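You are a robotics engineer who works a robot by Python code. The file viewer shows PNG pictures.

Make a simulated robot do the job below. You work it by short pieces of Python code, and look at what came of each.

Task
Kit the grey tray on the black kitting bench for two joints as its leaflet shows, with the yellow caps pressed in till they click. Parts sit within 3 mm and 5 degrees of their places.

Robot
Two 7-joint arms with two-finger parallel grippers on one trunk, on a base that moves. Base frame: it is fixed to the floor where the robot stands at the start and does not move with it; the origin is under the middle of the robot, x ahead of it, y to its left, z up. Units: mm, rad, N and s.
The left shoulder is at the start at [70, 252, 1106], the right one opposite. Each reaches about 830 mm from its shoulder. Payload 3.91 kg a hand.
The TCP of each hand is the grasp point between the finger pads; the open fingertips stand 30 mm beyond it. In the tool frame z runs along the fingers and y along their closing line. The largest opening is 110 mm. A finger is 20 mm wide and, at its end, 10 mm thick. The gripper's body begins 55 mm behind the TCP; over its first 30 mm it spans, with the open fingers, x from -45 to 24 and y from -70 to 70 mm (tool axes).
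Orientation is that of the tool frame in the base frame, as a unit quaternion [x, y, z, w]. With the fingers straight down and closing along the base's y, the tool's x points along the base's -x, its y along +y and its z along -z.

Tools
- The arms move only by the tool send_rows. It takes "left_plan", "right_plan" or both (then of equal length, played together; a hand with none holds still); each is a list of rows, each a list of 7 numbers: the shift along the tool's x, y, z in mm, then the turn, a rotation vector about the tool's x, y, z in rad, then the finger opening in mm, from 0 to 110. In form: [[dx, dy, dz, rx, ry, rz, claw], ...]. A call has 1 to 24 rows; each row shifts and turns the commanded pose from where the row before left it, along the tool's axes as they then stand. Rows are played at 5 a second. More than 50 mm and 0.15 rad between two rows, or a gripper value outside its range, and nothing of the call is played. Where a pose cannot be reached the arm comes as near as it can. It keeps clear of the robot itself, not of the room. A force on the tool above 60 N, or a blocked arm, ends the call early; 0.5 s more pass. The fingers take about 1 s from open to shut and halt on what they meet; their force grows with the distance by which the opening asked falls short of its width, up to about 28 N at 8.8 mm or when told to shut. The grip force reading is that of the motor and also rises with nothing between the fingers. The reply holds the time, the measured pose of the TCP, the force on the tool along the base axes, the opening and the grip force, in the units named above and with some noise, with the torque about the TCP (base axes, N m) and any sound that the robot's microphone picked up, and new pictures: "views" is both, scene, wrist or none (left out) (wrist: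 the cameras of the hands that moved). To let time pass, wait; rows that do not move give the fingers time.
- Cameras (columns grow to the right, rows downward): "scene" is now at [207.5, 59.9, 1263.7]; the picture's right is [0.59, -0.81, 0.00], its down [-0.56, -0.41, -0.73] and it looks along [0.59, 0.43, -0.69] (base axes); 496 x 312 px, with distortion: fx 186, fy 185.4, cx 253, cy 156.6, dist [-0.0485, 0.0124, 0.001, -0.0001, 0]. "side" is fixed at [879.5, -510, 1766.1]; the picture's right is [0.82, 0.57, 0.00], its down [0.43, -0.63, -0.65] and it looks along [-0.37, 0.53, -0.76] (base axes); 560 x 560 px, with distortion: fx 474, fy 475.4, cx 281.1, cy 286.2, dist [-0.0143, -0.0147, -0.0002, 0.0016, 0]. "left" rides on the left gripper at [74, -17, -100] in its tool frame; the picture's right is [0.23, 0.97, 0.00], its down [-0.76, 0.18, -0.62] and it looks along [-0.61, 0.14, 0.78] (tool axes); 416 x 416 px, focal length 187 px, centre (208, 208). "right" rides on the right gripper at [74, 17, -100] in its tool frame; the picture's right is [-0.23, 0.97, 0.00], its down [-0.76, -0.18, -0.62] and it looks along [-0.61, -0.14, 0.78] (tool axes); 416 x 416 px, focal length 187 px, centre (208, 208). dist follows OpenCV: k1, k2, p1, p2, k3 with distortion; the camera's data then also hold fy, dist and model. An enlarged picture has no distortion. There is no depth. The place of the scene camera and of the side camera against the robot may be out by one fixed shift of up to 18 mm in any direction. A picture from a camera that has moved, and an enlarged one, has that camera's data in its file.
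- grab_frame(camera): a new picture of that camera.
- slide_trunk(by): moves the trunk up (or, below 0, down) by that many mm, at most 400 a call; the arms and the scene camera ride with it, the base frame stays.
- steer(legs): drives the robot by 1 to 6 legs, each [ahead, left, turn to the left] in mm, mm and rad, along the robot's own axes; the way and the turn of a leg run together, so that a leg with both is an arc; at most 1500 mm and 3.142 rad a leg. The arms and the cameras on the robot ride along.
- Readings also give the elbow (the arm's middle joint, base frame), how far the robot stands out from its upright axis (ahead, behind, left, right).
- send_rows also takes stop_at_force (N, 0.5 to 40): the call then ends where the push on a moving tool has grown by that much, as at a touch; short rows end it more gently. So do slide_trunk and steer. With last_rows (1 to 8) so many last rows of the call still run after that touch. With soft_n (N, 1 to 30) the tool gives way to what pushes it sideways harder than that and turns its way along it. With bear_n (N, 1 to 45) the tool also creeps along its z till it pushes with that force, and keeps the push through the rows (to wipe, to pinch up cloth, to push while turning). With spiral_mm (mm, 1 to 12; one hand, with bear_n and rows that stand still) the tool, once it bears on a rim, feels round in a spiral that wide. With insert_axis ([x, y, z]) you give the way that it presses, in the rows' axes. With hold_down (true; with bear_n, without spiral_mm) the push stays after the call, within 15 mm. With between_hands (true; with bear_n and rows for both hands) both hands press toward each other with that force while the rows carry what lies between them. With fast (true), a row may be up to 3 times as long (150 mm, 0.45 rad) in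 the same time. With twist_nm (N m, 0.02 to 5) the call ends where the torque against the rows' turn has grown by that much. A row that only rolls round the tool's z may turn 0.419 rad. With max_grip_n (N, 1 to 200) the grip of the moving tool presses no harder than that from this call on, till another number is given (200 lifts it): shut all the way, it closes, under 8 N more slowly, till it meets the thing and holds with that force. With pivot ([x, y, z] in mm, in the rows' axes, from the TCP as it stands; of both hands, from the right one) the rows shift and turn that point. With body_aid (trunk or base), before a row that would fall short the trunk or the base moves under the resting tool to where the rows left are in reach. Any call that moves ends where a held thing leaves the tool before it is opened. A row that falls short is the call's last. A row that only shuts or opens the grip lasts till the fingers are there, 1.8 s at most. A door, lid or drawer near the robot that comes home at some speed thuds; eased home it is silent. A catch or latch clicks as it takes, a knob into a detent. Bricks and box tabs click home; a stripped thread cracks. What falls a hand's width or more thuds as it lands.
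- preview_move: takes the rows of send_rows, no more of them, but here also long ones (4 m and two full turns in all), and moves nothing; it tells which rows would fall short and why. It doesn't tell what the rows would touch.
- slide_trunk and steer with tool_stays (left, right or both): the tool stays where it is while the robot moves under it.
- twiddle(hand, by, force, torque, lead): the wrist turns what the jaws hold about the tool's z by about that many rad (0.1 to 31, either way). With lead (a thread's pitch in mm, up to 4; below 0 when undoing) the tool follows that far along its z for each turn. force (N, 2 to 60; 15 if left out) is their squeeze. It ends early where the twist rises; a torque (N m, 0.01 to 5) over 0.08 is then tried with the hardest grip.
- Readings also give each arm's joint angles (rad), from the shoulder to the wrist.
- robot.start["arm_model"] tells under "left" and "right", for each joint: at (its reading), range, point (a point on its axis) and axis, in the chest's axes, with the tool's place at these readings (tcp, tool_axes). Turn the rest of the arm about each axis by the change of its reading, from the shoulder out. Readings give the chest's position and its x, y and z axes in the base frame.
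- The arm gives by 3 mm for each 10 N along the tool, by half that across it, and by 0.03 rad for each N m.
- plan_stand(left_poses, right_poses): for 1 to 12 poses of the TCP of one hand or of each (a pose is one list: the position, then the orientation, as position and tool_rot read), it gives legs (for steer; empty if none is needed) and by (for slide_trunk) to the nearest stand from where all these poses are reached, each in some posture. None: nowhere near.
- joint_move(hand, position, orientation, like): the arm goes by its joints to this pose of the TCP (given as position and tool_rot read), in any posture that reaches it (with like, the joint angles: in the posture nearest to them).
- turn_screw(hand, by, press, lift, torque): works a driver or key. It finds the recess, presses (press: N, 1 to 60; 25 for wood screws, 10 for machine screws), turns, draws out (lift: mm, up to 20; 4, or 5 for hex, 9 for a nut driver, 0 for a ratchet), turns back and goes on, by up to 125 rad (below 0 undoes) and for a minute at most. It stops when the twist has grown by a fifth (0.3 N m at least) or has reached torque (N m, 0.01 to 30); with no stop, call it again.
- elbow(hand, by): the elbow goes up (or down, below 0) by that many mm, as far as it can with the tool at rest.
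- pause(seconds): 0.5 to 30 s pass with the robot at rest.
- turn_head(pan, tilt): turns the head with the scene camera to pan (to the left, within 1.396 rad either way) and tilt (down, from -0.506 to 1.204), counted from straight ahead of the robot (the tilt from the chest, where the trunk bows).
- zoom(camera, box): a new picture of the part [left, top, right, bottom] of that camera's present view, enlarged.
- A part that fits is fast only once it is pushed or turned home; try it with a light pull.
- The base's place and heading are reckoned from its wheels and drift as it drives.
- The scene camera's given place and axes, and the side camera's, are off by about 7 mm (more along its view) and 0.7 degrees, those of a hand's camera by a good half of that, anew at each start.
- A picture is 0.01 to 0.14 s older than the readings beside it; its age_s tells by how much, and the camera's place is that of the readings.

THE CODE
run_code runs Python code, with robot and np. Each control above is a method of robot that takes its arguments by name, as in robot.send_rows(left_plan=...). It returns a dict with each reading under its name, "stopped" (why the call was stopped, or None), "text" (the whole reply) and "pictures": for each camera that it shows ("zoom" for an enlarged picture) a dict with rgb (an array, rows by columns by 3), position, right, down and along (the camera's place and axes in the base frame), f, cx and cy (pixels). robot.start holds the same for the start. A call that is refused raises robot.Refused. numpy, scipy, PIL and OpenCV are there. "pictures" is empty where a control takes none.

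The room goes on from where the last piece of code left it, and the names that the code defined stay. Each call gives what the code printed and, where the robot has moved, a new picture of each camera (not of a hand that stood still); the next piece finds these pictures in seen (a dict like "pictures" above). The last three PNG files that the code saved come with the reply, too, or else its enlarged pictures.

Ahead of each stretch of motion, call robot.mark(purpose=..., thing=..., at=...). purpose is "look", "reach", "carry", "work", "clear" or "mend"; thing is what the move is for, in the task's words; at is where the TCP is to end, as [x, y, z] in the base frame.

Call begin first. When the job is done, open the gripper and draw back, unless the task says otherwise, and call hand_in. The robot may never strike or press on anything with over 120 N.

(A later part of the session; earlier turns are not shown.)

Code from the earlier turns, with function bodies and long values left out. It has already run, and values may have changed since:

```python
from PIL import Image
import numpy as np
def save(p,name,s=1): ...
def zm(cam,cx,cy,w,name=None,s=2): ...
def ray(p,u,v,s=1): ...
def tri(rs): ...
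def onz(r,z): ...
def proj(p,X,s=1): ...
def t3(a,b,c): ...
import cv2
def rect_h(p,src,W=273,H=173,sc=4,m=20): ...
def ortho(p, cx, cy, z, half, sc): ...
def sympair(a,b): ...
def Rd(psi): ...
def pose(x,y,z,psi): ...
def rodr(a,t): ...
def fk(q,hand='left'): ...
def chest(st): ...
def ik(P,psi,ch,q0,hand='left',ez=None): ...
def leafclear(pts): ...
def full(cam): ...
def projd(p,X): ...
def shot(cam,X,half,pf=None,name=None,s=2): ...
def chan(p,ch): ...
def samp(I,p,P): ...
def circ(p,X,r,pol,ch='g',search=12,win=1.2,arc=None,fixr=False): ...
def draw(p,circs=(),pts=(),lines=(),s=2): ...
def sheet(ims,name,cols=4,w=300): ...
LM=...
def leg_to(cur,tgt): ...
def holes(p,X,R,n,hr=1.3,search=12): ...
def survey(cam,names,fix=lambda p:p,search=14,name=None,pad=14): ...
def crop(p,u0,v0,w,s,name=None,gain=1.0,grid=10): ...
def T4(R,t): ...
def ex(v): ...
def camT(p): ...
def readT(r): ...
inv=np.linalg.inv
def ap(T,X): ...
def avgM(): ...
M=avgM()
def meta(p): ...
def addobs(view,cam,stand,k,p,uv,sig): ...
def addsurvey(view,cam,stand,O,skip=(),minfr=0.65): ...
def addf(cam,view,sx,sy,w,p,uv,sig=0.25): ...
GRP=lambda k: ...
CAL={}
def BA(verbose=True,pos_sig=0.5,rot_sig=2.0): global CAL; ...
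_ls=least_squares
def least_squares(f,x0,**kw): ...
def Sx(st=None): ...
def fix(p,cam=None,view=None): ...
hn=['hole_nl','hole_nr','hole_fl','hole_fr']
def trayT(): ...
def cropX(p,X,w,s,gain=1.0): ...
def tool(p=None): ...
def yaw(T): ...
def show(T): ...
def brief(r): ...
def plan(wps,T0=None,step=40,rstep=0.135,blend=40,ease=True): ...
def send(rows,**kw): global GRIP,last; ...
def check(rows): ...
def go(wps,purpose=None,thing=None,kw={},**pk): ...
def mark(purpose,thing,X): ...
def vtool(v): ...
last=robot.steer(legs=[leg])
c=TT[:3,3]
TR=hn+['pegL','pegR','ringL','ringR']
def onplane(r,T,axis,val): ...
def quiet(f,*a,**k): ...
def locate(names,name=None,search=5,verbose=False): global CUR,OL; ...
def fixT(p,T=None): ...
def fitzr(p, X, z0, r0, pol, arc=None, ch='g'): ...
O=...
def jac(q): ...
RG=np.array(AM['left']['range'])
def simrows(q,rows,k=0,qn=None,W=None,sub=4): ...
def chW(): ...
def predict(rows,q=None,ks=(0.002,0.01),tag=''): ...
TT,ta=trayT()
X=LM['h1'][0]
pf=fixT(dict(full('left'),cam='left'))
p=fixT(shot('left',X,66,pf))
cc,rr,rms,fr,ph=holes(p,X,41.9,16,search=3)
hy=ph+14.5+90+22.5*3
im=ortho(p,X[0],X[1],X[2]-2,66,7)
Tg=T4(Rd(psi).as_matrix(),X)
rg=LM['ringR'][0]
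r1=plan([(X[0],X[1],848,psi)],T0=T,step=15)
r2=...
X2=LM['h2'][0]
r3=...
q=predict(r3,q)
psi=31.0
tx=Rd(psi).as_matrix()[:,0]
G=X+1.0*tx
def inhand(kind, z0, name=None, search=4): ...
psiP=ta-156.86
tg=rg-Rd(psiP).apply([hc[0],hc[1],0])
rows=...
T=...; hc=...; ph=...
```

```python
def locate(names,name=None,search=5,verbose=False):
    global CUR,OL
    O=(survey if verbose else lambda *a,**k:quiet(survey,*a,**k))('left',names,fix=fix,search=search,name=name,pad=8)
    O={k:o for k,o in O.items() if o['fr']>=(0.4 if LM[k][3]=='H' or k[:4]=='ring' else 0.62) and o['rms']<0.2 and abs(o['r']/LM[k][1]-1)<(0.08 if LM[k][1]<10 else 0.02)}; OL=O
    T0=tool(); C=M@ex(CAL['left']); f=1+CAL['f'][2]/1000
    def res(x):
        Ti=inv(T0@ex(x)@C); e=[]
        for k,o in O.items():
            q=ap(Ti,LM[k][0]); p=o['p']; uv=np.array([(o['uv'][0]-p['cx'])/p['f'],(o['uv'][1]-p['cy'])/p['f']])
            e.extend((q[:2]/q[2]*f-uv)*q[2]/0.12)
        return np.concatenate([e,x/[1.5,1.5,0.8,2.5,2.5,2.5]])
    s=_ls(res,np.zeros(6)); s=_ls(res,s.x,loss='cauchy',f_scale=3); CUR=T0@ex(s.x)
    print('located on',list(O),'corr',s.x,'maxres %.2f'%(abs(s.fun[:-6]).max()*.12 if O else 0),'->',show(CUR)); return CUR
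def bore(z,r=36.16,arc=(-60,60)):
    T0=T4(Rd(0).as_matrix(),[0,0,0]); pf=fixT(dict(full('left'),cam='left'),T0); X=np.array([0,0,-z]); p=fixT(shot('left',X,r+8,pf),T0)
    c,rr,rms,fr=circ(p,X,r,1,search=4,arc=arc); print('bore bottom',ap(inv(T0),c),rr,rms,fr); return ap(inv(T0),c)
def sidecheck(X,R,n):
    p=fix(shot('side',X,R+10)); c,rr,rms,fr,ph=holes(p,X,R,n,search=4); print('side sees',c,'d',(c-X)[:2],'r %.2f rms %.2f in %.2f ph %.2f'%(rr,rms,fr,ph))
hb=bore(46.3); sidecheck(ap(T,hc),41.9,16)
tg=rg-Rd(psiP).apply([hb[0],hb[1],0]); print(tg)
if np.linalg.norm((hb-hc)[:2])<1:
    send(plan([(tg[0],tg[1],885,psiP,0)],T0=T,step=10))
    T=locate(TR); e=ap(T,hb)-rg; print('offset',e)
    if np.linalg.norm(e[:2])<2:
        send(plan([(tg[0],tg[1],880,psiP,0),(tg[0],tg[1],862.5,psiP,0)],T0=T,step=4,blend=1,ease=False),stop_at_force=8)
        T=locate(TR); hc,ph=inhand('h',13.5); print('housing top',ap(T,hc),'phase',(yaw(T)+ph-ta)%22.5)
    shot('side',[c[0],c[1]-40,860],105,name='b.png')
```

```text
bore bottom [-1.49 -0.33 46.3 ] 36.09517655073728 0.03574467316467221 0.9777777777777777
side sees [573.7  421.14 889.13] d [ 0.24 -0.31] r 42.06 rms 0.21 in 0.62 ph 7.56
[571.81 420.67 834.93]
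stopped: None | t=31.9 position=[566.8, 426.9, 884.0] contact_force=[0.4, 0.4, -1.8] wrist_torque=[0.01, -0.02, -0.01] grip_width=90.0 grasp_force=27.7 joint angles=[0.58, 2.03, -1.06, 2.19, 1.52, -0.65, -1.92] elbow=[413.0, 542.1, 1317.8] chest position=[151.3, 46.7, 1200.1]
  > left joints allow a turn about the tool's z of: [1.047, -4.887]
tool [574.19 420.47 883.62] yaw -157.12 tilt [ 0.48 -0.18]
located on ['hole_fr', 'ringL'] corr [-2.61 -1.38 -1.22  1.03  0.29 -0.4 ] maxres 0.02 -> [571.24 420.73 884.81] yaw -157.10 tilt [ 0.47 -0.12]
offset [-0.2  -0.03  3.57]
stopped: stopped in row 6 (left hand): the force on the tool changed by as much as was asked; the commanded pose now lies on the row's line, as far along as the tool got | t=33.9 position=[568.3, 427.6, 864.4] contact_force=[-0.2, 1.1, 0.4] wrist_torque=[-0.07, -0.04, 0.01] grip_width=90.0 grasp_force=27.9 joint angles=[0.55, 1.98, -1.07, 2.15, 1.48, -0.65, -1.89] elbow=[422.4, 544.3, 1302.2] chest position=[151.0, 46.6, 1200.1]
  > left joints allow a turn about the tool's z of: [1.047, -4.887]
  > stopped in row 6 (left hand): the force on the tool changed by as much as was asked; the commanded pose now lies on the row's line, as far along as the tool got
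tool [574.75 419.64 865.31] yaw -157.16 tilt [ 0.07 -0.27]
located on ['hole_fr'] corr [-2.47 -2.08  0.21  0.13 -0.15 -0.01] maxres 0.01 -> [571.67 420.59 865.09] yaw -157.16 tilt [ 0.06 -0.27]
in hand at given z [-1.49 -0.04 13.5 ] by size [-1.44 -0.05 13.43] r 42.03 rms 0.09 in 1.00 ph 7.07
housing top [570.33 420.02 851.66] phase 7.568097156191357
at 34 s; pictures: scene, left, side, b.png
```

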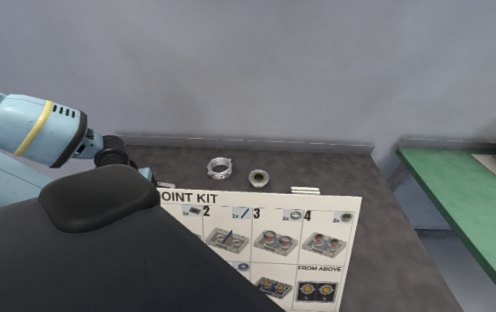

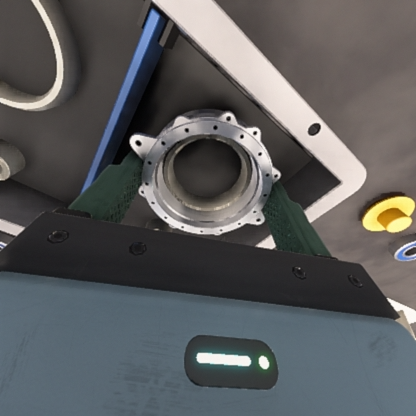

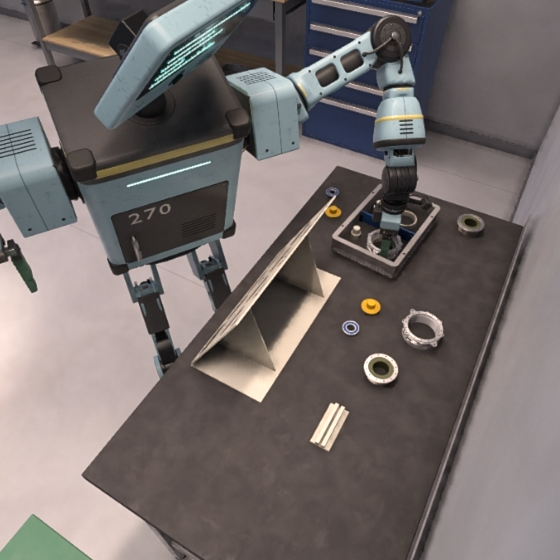

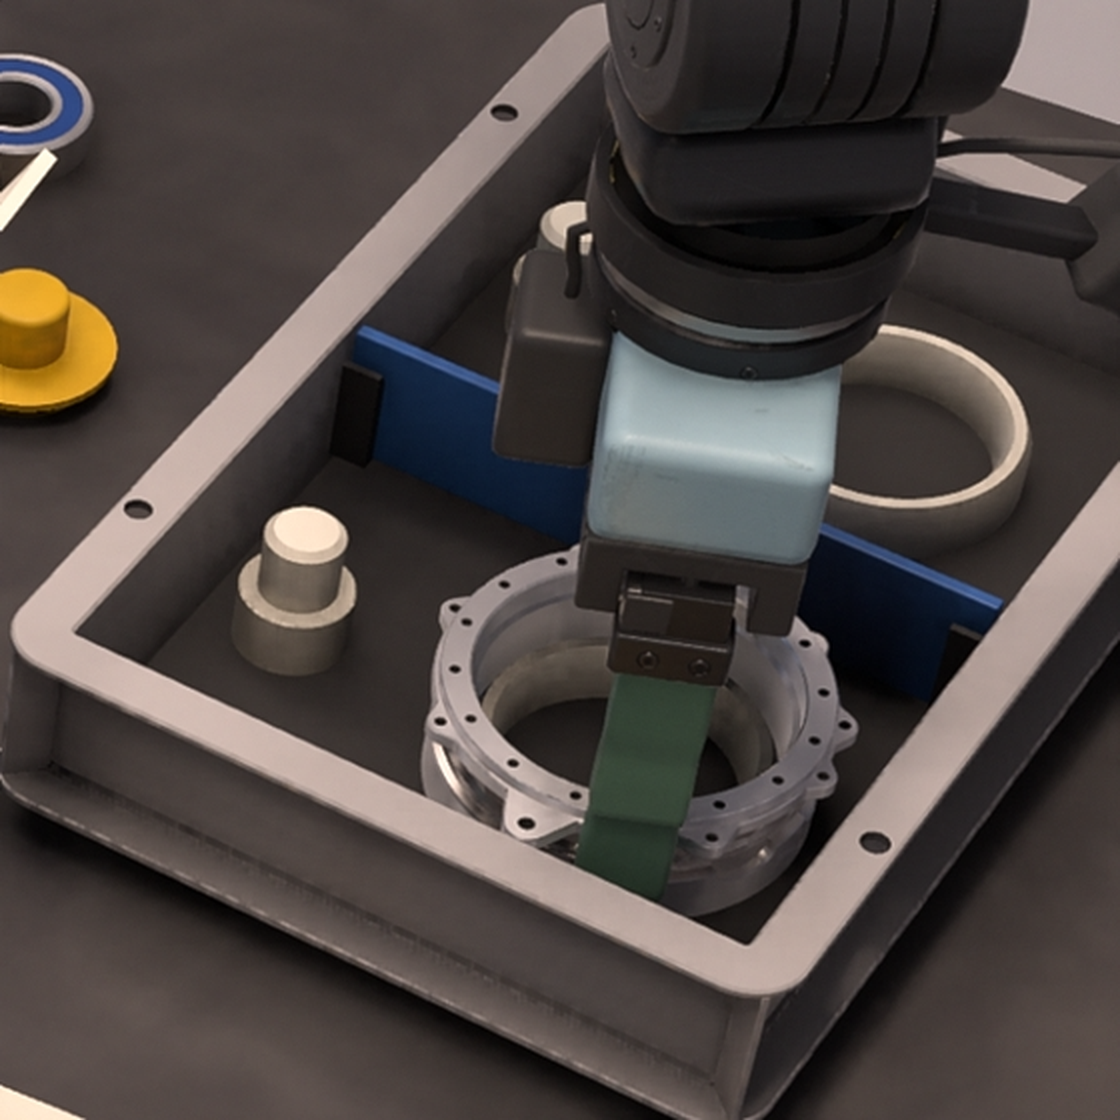

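```python
X2=LM['h2'][0]; T=CUR
for nm,mid in [('a',[(700,300,915,-120,104)]),('b',[(640,330,925,-135,100)]),('c',[(640,330,945,-135,100)]),('d',[(620,330,925,-140,100),(700,240,915,-115,104)])]:
    rows=plan([(T[0,3],T[1,3],912,-157.1,96)]+mid+[(X2[0],X2[1],895,-102.5,106),(X2[0],X2[1],848,-102.5,106)],T0=T,blend=22)
    predict(rows,ks=(0.002,0.006,0.02),tag=nm)
```

```text
a k 0.002 q [ 0.97  0.92 -0.58  1.47  1.04 -1.64 -1.05] elbow [ 532.  417. 1032.] min elbow z 1032 leaflet clr 102 limit 0.29
a k 0.006 q [ 0.97  0.92 -0.58  1.47  1.04 -1.64 -1.05] elbow [ 532.  417. 1032.] min elbow z 1032 leaflet clr 102 limit 0.29
a k 0.02 q [ 0.97  0.92 -0.58  1.47  1.04 -1.64 -1.05] elbow [ 532.  418. 1032.] min elbow z 1032 leaflet clr 102 limit 0.29
b k 0.002 q [ 0.96  0.91 -0.56  1.47  1.03 -1.65 -1.06] elbow [ 531.  416. 1029.] min elbow z 1029 leaflet clr 101 limit 0.27
b k 0.006 q [ 0.96  0.91 -0.56  1.47  1.03 -1.65 -1.05] elbow [ 531.  416. 1029.] min elbow z 1029 leaflet clr 102 limit 0.27
b k 0.02 q [ 0.96  0.91 -0.57  1.47  1.03 -1.65 -1.05] elbow [ 531.  417. 1030.] min elbow z 1030 leaflet clr 102 limit 0.28
c k 0.002 q [ 0.94  0.9  -0.53  1.47  1.01 -1.67 -1.07] elbow [ 529.  414. 1025.] min elbow z 1025 leaflet clr 100 limit 0.25
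c k 0.006 q [ 0.95  0.9  -0.54  1.47  1.01 -1.66 -1.06] elbow [ 530.  414. 1026.] min elbow z 1026 leaflet clr 100 limit 0.26
c k 0.02 q [ 0.96  0.91 -0.56  1.47  1.03 -1.65 -1.06] elbow [ 531.  416. 1029.] min elbow z 1029 leaflet clr 101 limit 0.27
d k 0.002 q [ 0.96  0.91 -0.56  1.47  1.03 -1.65 -1.05] elbow [ 531.  416. 1030.] min elbow z 1030 leaflet clr 102 limit 0.26
d k 0.006 q [ 0.96  0.91 -0.57  1.47  1.03 -1.65 -1.05] elbow [ 531.  417. 1030.] min elbow z 1030 leaflet clr 102 limit 0.26
d k 0.02 q [ 0.97  0.92 -0.57  1.47  1.04 -1.64 -1.05] elbow [ 532.  417. 1031.] min elbow z 1031 leaflet clr 102 limit 0.27
at 34 s; pictures: none, as the robot has not moved
```

```python
mark('clear','housing',(T[0,3],T[1,3],912))
send([[0,0,0,0,0,0,96]])
rows=plan([(T[0,3],T[1,3],916,-157.1,96),(X2[0]-25,X2[1]+22,912,-107,106),(X2[0],X2[1],886,-102.5,106)],T0=T,blend=22)
print(np.round(rows[:4],2))
if check(rows):
    mark('reach','housing',(X2[0],X2[1],848)); send(rows)
    T=locate(['h2','s2','b2','c2'],name='a.png',verbose=True)
    LM['HR']=[np.array([rg[0],rg[1],852.4]),41.9,16,'H']
    Os=survey('side',hn+['HR'],fix=fix,search=4)
    zm('side',330,230,200,'b.png')
```

```text
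stopped: None | t=34.5 position=[568.2, 427.4, 864.4] contact_force=[0.5, 0.3, 0.4] wrist_torque=[0.0, -0.01, -0.03] grip_width=96.3 grasp_force=0.0 joint angles=[0.55, 1.97, -1.06, 2.16, 1.46, -0.66, -1.88] elbow=[422.4, 544.3, 1302.2] chest position=[151.1, 46.6, 1200.1]
  > left_mean force: [-0.13, -0.1, 0.11]
  > left joints allow a turn about the tool's z of: [1.047, -4.887]
tool [574.87 419.79 865.17] yaw -157.09 tilt [-0.11  0.15]
[[ -0.01   0.06 -13.36   0.     0.    -0.    96.  ]
 [  1.38   3.33 -29.41   0.     0.    -0.01  96.14]
 [ 13.02  30.66  -7.42   0.     0.    -0.12  97.48]
 [  9.88  33.78   0.68   0.     0.    -0.12  98.9 ]]
11 rows: every row is in reach
stopped: None | t=37.1 position=[773.5, 237.0, 885.0] contact_force=[-0.5, 0.2, -0.1] wrist_torque=[0.0, 0.01, 0.01] grip_width=106.4 grasp_force=0.1 joint angles=[1.0, 0.93, -0.54, 1.51, 1.06, -1.74, -1.04] elbow=[531.8, 422.4, 1037.1] chest position=[151.0, 46.8, 1200.2]
  > left joints allow a turn about the tool's z of: [1.92, -4.189]
tool [778.16 229.   884.31] yaw -102.93 tilt [-0.63  0.27]
left h2 [778.89 228.66 833.33] d [1.84 0.43] r 41.82 rms 0.01 in 1.00 ph 16.8
left s2 [745.85  69.34 829.37] d [0. 0.] r 33.50 rms 9.00 in 0.00 ph 0.0
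left b2 [634.76 135.99 812.46] d [ 4.56 -2.65] r 18.16 rms 0.12 in 0.31 ph 0.0
left c2 [640.26 228.28 810.25] d [2.32 0.77] r 23.92 rms 0.04 in 0.74 ph 0.0
located on ['h2', 'c2'] corr [-0.68 -1.66 -0.31  1.32 -0.62 -1.55] maxres 0.03 -> [776.39 228.71 884.64] yaw -102.85 tilt [-0.71  0.25]
side hole_nl [448.44 578.36 858.43] d [-1.56 -1.77] r 3.42 rms 0.19 in 0.49 ph 0.0
side hole_nr [449.46 399.27 858.43] d [-0.05  0.04] r 3.42 rms 0.05 in 1.00 ph 0.0
side hole_fl [617.91 591.81 858.43] d [-21.42  12.25] r 24.29 rms 0.18 in 0.16 ph 0.0
side hole_fr [639.03 398.62 858.43] d [ 0.13 -0.12] r 3.40 rms 0.04 in 1.00 ph 0.0
side HR [570.24 421.15 852.4 ] d [-0.08  0.77] r 42.01 rms 0.03 in 1.00 ph 7.4
at 37 s; pictures: scene, left, side, a.png, b.png
```

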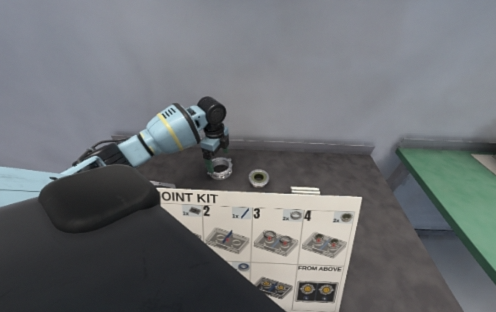

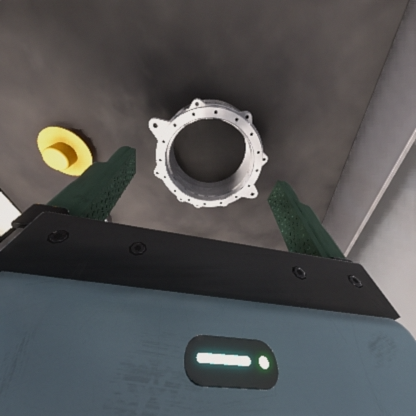

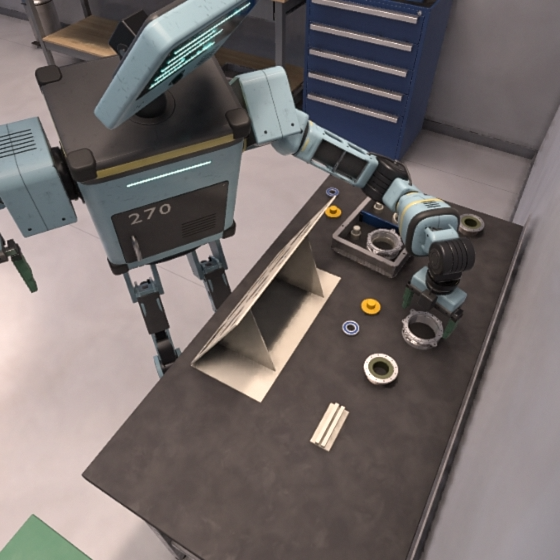

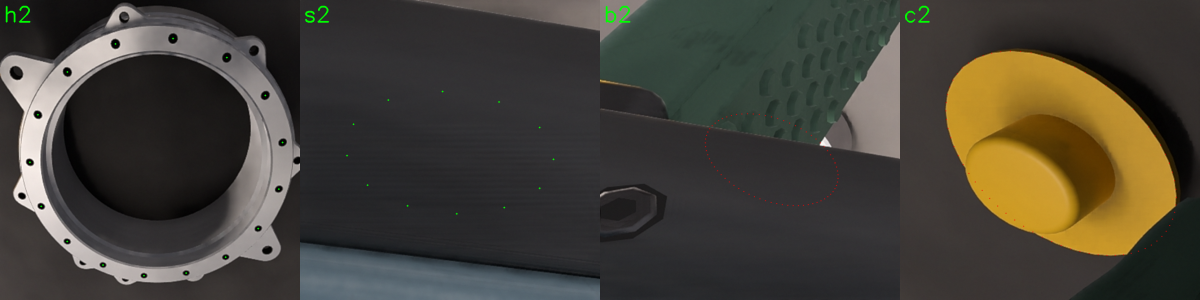

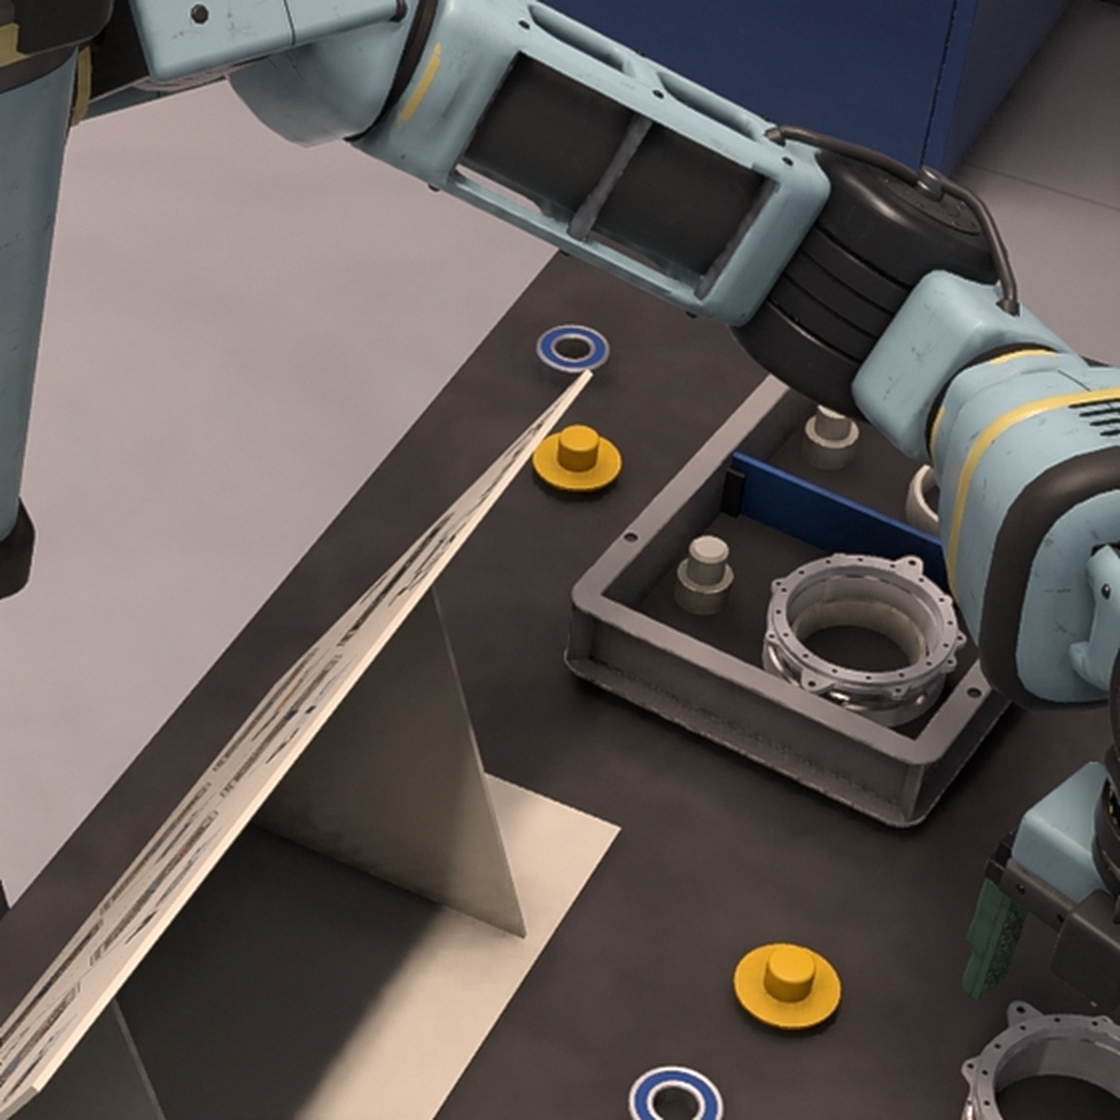

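```python
addsurvey('l7','left',2,OL)
c2L=fixT(shot('left',LM['c2'][0]+[0,0,5],34,fixT(dict(full('left'),cam='left'))))
X=LM['h2'][0]; psi=-102.5; G=X-1.0*Rd(psi).as_matrix()[:,0]
rows=plan([(G[0],G[1],866,psi,106),(G[0],G[1],848.5,psi,102)],T0=T,step=14,blend=5)+[[0,0,0,0,0,0,0]]
send(rows); hc,ph=inhand('h',14,'a.png')
rl=LM['ringL'][0]; psiP=ta+7.8-ph+22.5; tg=rl-Rd(psiP).apply([hc[0],hc[1],0]); T=tool(); print(psiP)
if 88<last['left_grip_width']<92:
    rows=plan([(T[0,3]-3,T[1,3]+3,924,-92,0),(tg[0]+6,tg[1]-8,927,psiP-6),(tg[0],tg[1],904,psiP)],rstep=0.145,blend=35); predict(rows)
    if check(rows):
        mark('carry','housing',(tg[0],tg[1],866)); send(rows)
        hc,ph=inhand('h',hc[2]); T=locate(TR+['HR'],name='c.png',verbose=True); hb=bore(hc[2]+32.8); sidecheck(ap(T,hc),41.9,16)
        shot('side',[c[0],c[1]+20,860],105,name='b.png')
```

```text
stopped: None | t=39.3 position=[774.5, 233.9, 848.1] contact_force=[-0.4, -0.6, -0.5] wrist_torque=[-0.03, -0.04, 0.0] grip_width=90.0 grasp_force=28.4 joint angles=[0.96, 0.9, -0.56, 1.47, 1.02, -1.65, -1.05] elbow=[530.5, 421.5, 1026.4] chest position=[151.1, 46.7, 1200.1]
  > left joints allow a turn about the tool's z of: [1.92, -4.538]
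tool [779.36 226.31 848.71] yaw -102.31 tilt [0.25 0.13]
in hand at given z [ 2.15 -0.49 14.  ] by size [ 1.37 -0.31 15.33] r 41.51 rms 0.06 in 1.00 ph 7.02
23.130860010026588
 k 0.002 q [-0.34  0.72  1.1   1.88  1.01 -1.91  0.41] elbow [ 275.  536. 1005.] min elbow z 1005 leaflet clr 101 limit 0.07
 k 0.01 q [-0.28  0.7   1.1   1.88  0.97 -1.95  0.38] elbow [279. 528. 994.] min elbow z 994 leaflet clr 101 limit 0.04
18 rows: every row is in reach
stopped: None | t=43.5 position=[562.0, 564.7, 900.8] contact_force=[0.1, 0.6, -2.2] wrist_torque=[0.0, -0.04, 0.0] grip_width=90.0 grasp_force=28.0 joint angles=[0.61, 2.15, -1.33, 1.89, 2.14, -0.53, 0.4] elbow=[389.7, 538.9, 1347.4] chest position=[152.1, 46.2, 1199.4]
  > left joints allow a turn about the tool's z of: [3.491, -3.142]
tool [567.05 558.49 901.89] yaw 23.46 tilt [ 0.2  -0.24]
in hand at given z [ 1.33 -0.31 15.33] by size [ 1.3  -0.3  15.38] r 41.98 rms 0.06 in 1.00 ph 7.00
left hole_nl [449.65 578.89 858.43] d [-0.35 -1.24] r 3.50 rms 0.03 in 1.00 ph 0.0
left hole_fl [639.02 578.27 858.43] d [-0.31 -1.3 ] r 3.45 rms 0.03 in 1.00 ph 0.0
left pegL [483.45 557.23 854.11] d [-0.3  -1.33] r 7.70 rms 0.01 in 1.00 ph 0.0
left ringL [571.77 558.38 834.93] d [1.09 0.01] r 30.80 rms 0.12 in 0.13 ph 0.0
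left ringR [570.84 419.37 834.93] d [ 0.53 -1.01] r 29.89 rms 0.16 in 0.42 ph 0.0
left HR [570.29 419.15 852.4 ] d [-0.03 -1.24] r 42.01 rms 0.02 in 0.44 ph 7.4
located on ['hole_nl', 'hole_fl', 'pegL', 'HR'] corr [-0.64  1.12  0.03  1.04 -1.41  1.11] maxres 0.06 -> [567.2  559.77 901.85] yaw 23.40 tilt [ 0.3  -0.26]
bore bottom [ 1.06 -0.41 48.18] 36.10819971302154 0.03460899754203487 1.0
side sees [566.06 559.16 886.47] d [-0.15  0.26] r 41.81 rms 0.33 in 0.69 ph 7.91
at 44 s; pictures: scene, left, side, a.png, c.png, b.png
```

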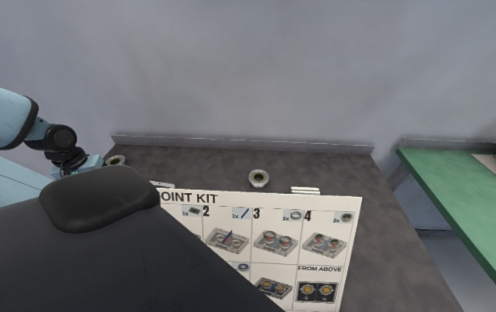

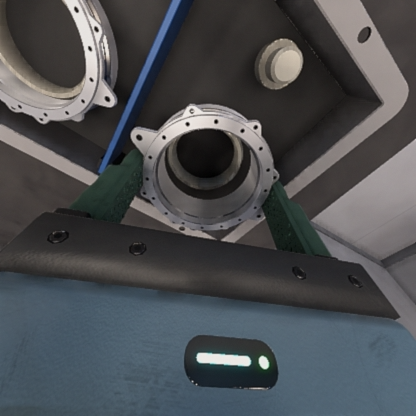

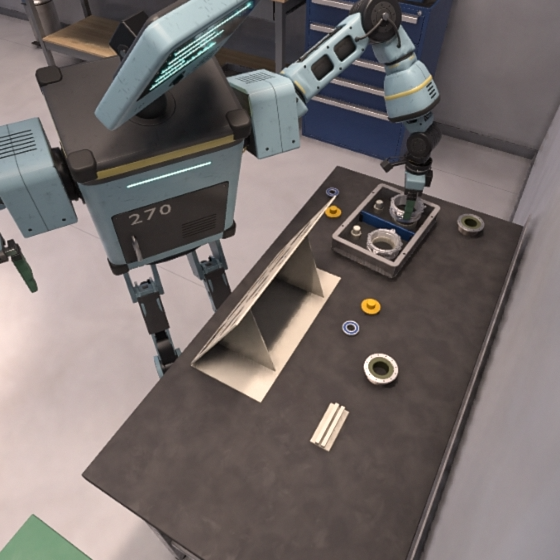

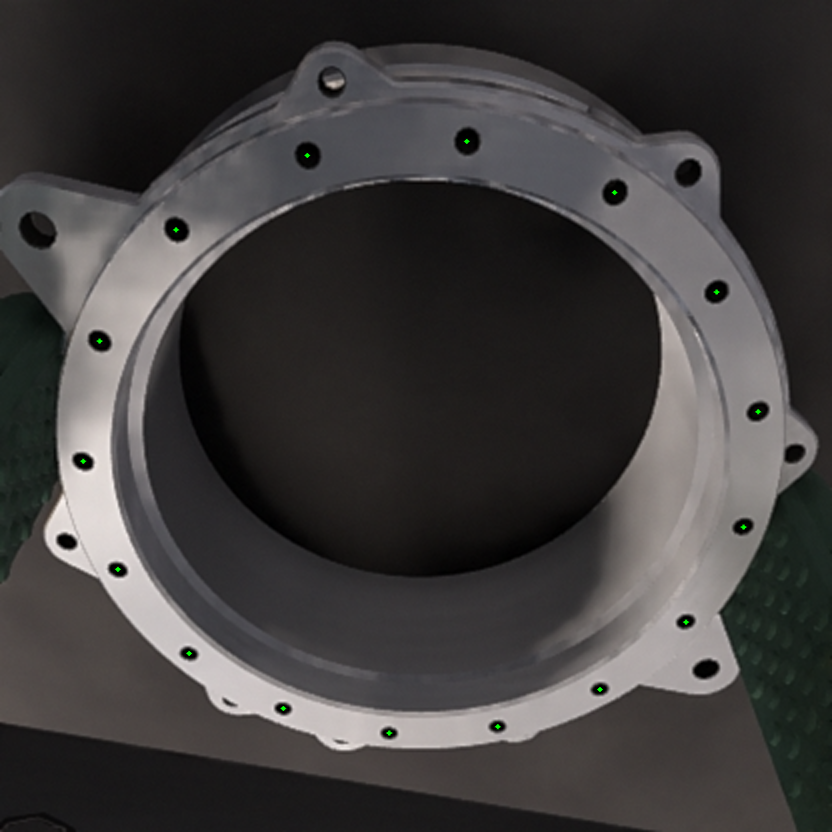

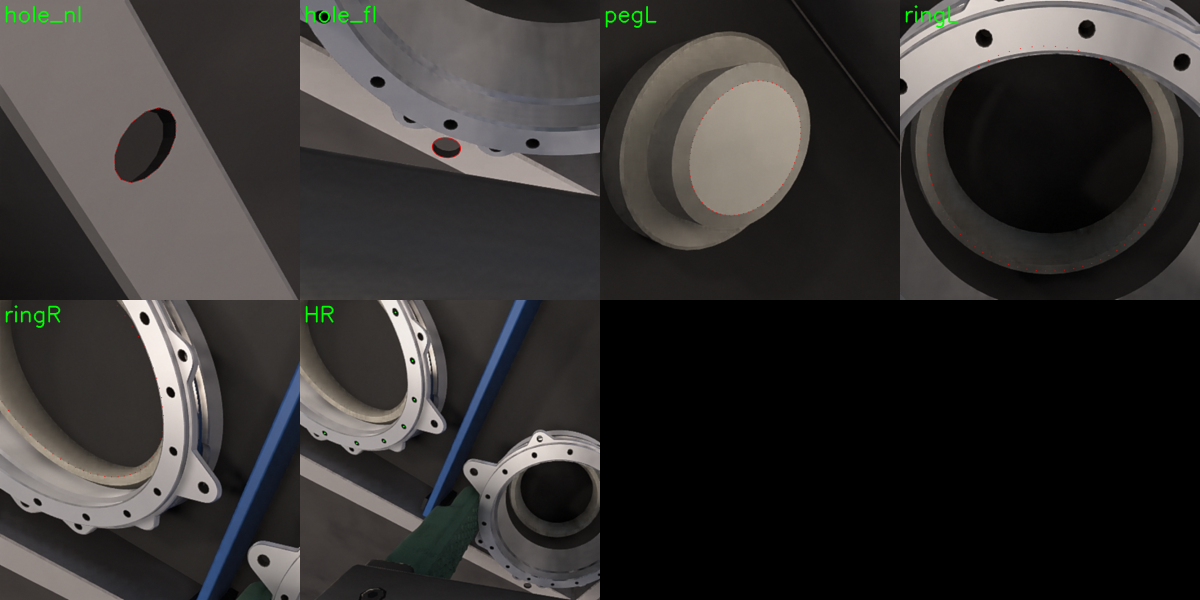

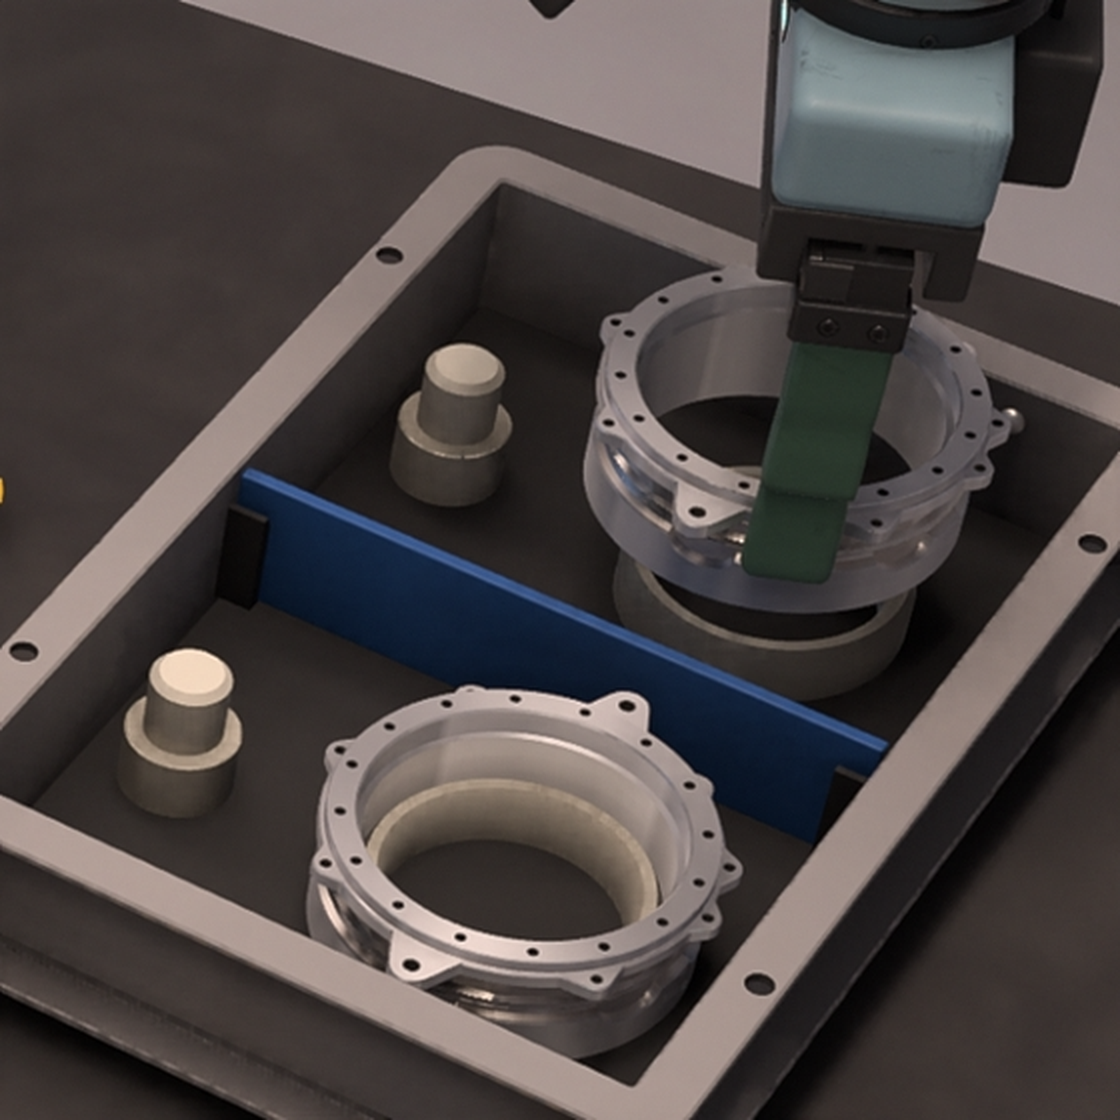

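```python
OL.pop('HR',None); addsurvey('l8','left',2,OL)
TR=hn+['pegL','pegR','HR']
tg=rl-Rd(psiP).apply([hb[0],hb[1],0]); print(tg)
send(plan([(tg[0],tg[1],887,psiP,0)],T0=T,step=10))
T=locate(TR); e=ap(T,hb)-rl; print('offset',e)
if np.linalg.norm(e[:2])<2:
    send(plan([(tg[0],tg[1],882,psiP,0),(tg[0],tg[1],864,psiP,0)],T0=T,step=4,blend=1,ease=False),stop_at_force=8)
    T=locate(TR); hc,ph=inhand('h',15.3); print('housing top',ap(T,hc),'phase',(yaw(T)+ph-ta)%22.5)
shot('side',[c[0],c[1]+20,860],105,name='b.png')
# sleeve dimensions from the side camera
p=fix(shot('side',LM['s2'][0],45)); X=LM['s2'][0]
cs=[fitzr(p,X,829.4,37.8,-1,arc=(20,180)),fitzr(p,X,826,37.8,-1,arc=(-40,-5)),fitzr(p,X,800.5,28.4,-1,arc=(-130,-30)),fitzr(p,X,828.5,18.2,1,arc=(20,180)),fitzr(p,X,800.5,18.2,-1,arc=(40,160))]
Image.fromarray(draw(p,cs)).save('a.png')
```

```text
[571.5  559.16 834.93]
stopped: None | t=44.8 position=[565.9, 564.8, 886.0] contact_force=[0.0, -0.1, -1.8] wrist_torque=[0.02, -0.01, 0.03] grip_width=90.0 grasp_force=28.1 joint angles=[0.55, 2.11, -1.3, 1.86, 2.13, -0.51, 0.41] elbow=[401.0, 537.1, 1336.2] chest position=[152.3, 47.1, 1199.7]
  > left joints allow a turn about the tool's z of: [3.491, -3.142]
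tool [572.63 557.95 886.24] yaw 22.87 tilt [-0.19 -0.05]
located on ['hole_nl', 'pegL'] corr [ 0.34  0.99 -0.59 -0.48  0.48 -0.9 ] maxres 0.05 -> [571.94 558.73 886.83] yaw 22.93 tilt [-0.22 -0.03]
offset [ 0.25 -0.46  3.72]
stopped: stopped in row 6 (left hand): the force on the tool changed by as much as was asked; the commanded pose now lies on the row's line, as far along as the tool got | t=46.7 position=[566.4, 565.0, 867.2] contact_force=[-0.7, -0.2, -0.5] wrist_torque=[-0.02, 0.07, 0.04] grip_width=90.0 grasp_force=28.1 joint angles=[0.52, 2.06, -1.3, 1.84, 2.11, -0.48, 0.44] elbow=[412.1, 542.8, 1325.4] chest position=[152.3, 46.9, 1199.7]
  > left joints allow a turn about the tool's z of: [3.491, -3.142]
  > stopped in row 6 (left hand): the force on the tool changed by as much as was asked; the commanded pose now lies on the row's line, as far along as the tool got
tool [572.92 557.9  868.05] yaw 23.34 tilt [-0.27 -0.06]
located on [] corr [0. 0. 0. 0. 0. 0.] maxres 0.00 -> [572.92 557.9  868.05] yaw 23.34 tilt [-0.27 -0.06]
in hand at given z [ 1.33 -0.31 15.3 ] by size [ 1.33 -0.31 15.29] r 42.00 rms 0.06 in 1.00 ph 7.00
housing top [571.74 557.08 852.76] phase 7.994753012223796
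z 829.44 r 37.62 lateral 0.05 rms 0.04 in 1.00
z 829.17 r 37.65 lateral 0.03 rms 0.03 in 1.00
z 800.69 r 28.43 lateral 0.01 rms 0.03 in 1.00
z 827.11 r 18.39 lateral 0.07 rms 0.03 in 1.00
z 801.03 r 18.40 lateral 0.04 rms 0.06 in 0.92
at 47 s; pictures: scene, left, side, b.png, a.png
```

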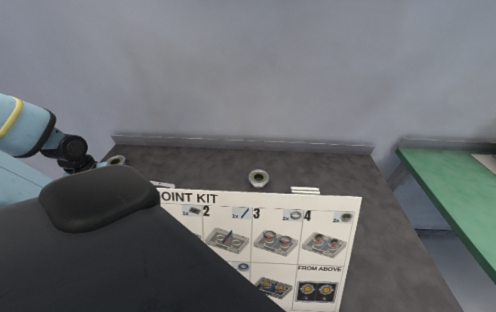

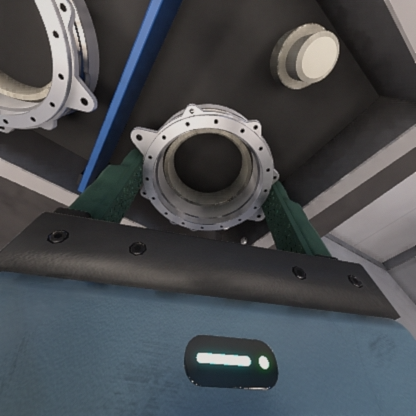

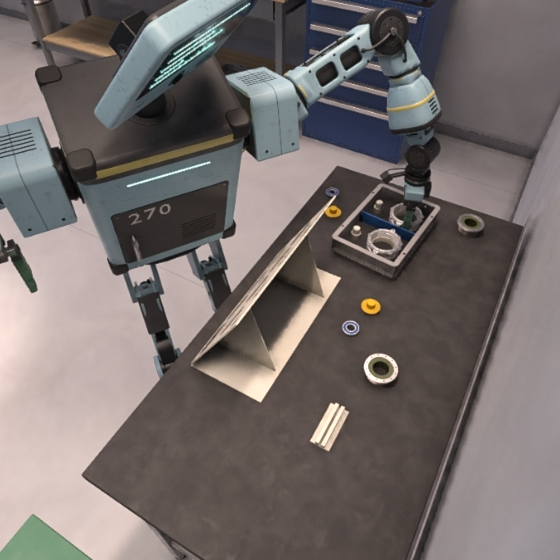

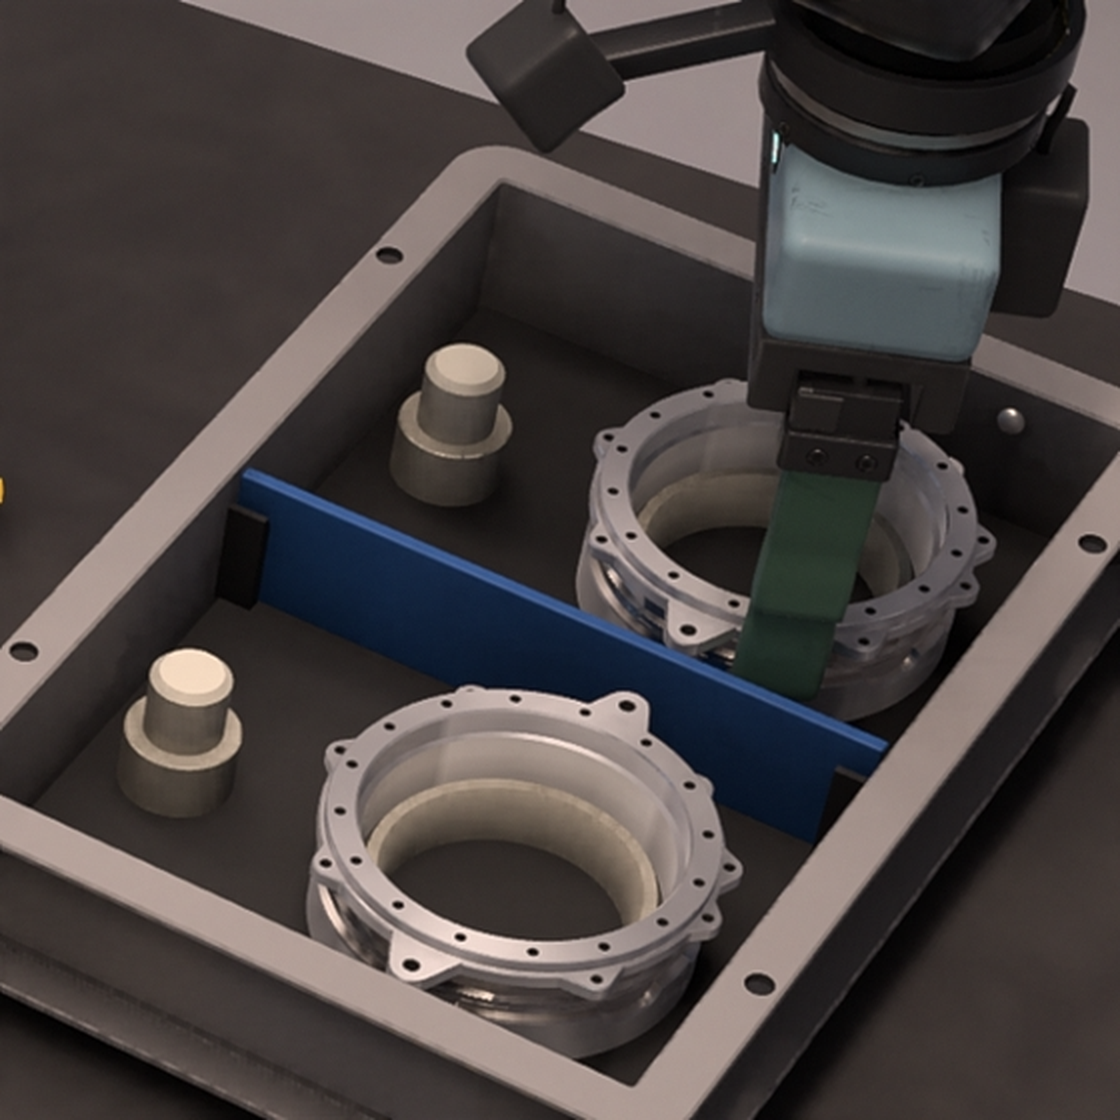

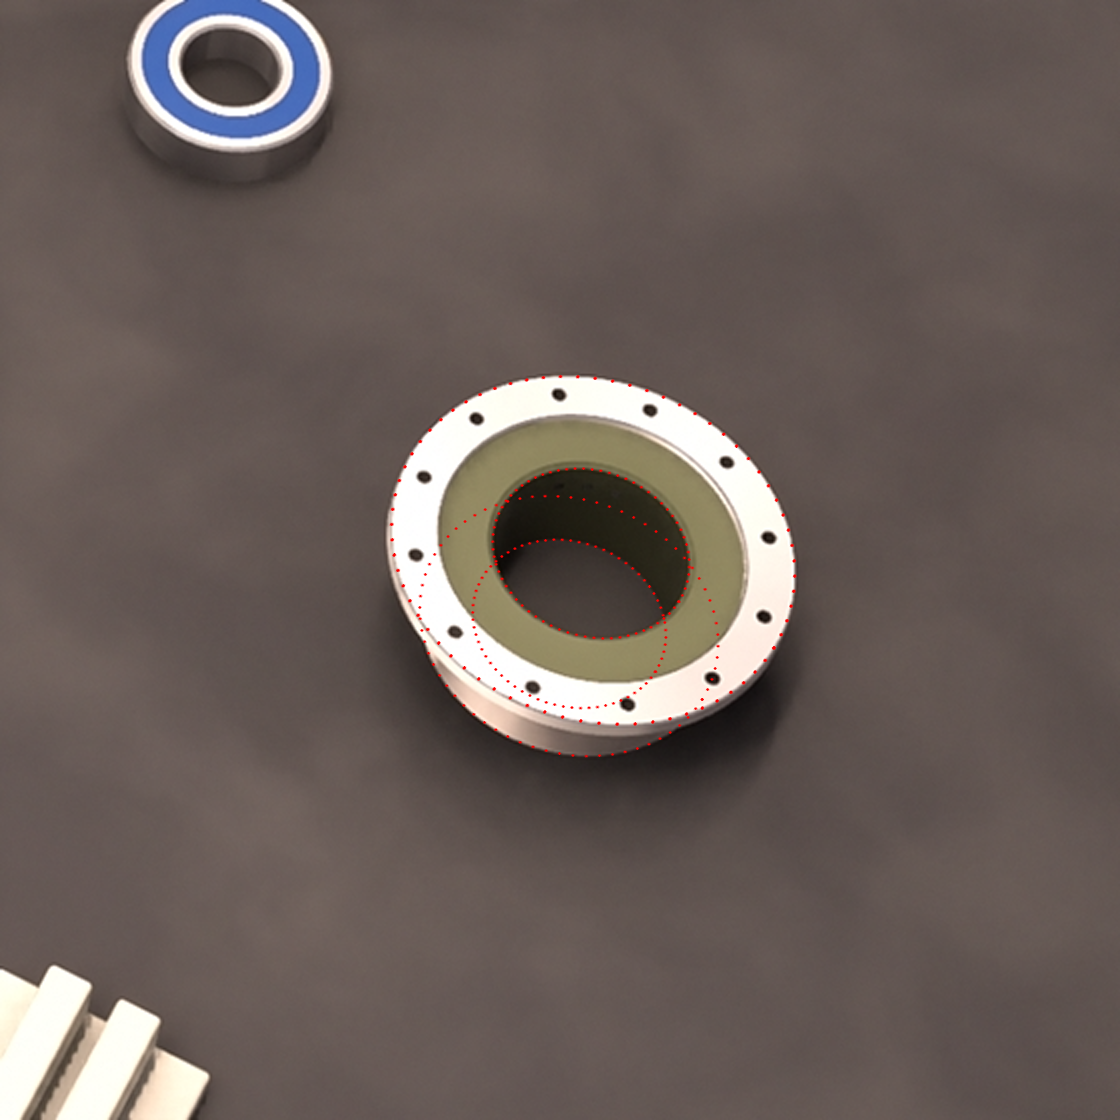

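```python
T=tool(); T[:2,3]+=(rl-ap(T,hc))[:2]
mark('clear','housing',(T[0,3],T[1,3],912))
send([[0,0,0,0,0,0,96]])
X=LM['s1'][0]; LM['s1'][1]=LM['s2'][1]=33.6
rows=plan([(T[0,3],T[1,3],918,23.2,96),(X[0]-28,X[1]-17,908,16,2),(X[0],X[1],876,15,2)],T0=T,blend=22,step=32)
print(np.round(rows,1)); predict(rows)
LM['HL']=[np.array([rl[0],rl[1],852.4]),41.9,16,'H']
if check(rows+[[0,0,37,0,0,0,2]]):
    mark('reach','flanged sleeve',(X[0],X[1],840)); send(rows)
    T=locate(['s1','hole_fl'],name='a.png',verbose=True)
    Os=survey('side',['hole_nr','hole_fr','HR','HL'],fix=fix,search=4)
    shot('side',X+[0,0,10],70,name='b.png')
```

```text
stopped: None | t=47.2 position=[565.9, 564.9, 867.1] contact_force=[-1.1, -0.4, -0.4] wrist_torque=[0.05, -0.02, 0.01] grip_width=96.0 grasp_force=0.1 joint angles=[0.52, 2.06, -1.3, 1.84, 2.1, -0.47, 0.44] elbow=[415.3, 540.4, 1326.1] chest position=[152.3, 47.0, 1199.7]
  > left_mean force: [-0.04, 0.03, 0.35]
  > left joints allow a turn about the tool's z of: [3.491, -3.142]
tool [572.24 558.6  867.89] yaw 23.50 tilt [0.22 0.13]
[[  0.1   0.  -10.7   0.   -0.    0.   96. ]
 [ -0.5   0.1 -24.1   0.   -0.    0.   95.6]
 [-22.3   3.3 -13.8   0.   -0.    0.   82.2]
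 [-29.    4.8   1.8   0.   -0.    0.   64.8]
 [-28.9   5.5   1.8   0.   -0.    0.   47.3]
 [-28.8   6.2   1.8   0.   -0.    0.   29.9]
 [-28.6   6.8   2.    0.   -0.    0.   12.6]
 [-26.1   6.8  10.9   0.   -0.    0.    2.5]
 [-16.1   4.5  15.5   0.   -0.    0.    2. ]
 [ -6.4   1.9   6.5   0.   -0.    0.    2. ]]
 k 0.002 q [ 0.71  1.54 -0.86  0.8   1.91 -1.19 -0.06] elbow [ 469.  540. 1169.] min elbow z 1169 leaflet clr 197 limit 0.42
 k 0.01 q [ 0.8   1.54 -0.95  0.8   1.92 -1.19 -0.06] elbow [ 469.  539. 1170.] min elbow z 1170 leaflet clr 197 limit 0.43
11 rows: every row is in reach
stopped: None | t=49.8 position=[727.6, 666.8, 876.8] contact_force=[-0.3, 0.2, -0.1] wrist_torque=[-0.01, 0.03, -0.02] grip_width=0.0 grasp_force=22.4 joint angles=[0.7, 1.53, -0.83, 0.79, 1.89, -1.2, -0.06] elbow=[462.6, 540.1, 1166.9] chest position=[152.1, 46.9, 1199.7]
  > left joints allow a turn about the tool's z of: [2.793, -2.967]
tool [735.07 658.32 876.6 ] yaw 15.15 tilt [0.09 0.2 ]
left s1 [734.81 657.12 829.37] d [-0.04 -2.01] r 33.20 rms 0.11 in 0.67 ph 3.5
located on ['s1'] corr [-0.5   1.9  -0.11 -0.21 -0.06  0.  ] maxres 0.01 -> [735.06 660.29 876.72] yaw 15.15 tilt [0.09 0.21]
side hole_nr [449.45 399.29 858.43] d [-0.06  0.05] r 3.42 rms 0.05 in 1.00 ph 0.0
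side hole_fr [639.02 398.64 858.43] d [ 0.12 -0.1 ] r 3.39 rms 0.04 in 1.00 ph 0.0
side HR [570.24 421.14 852.4 ] d [-0.07  0.75] r 42.00 rms 0.03 in 1.00 ph 7.4
side HL [570.74 559.13 852.4 ] d [0.05 0.75] r 41.99 rms 0.04 in 1.00 ph 7.9
at 50 s; pictures: scene, left, side, a.png, b.png
```

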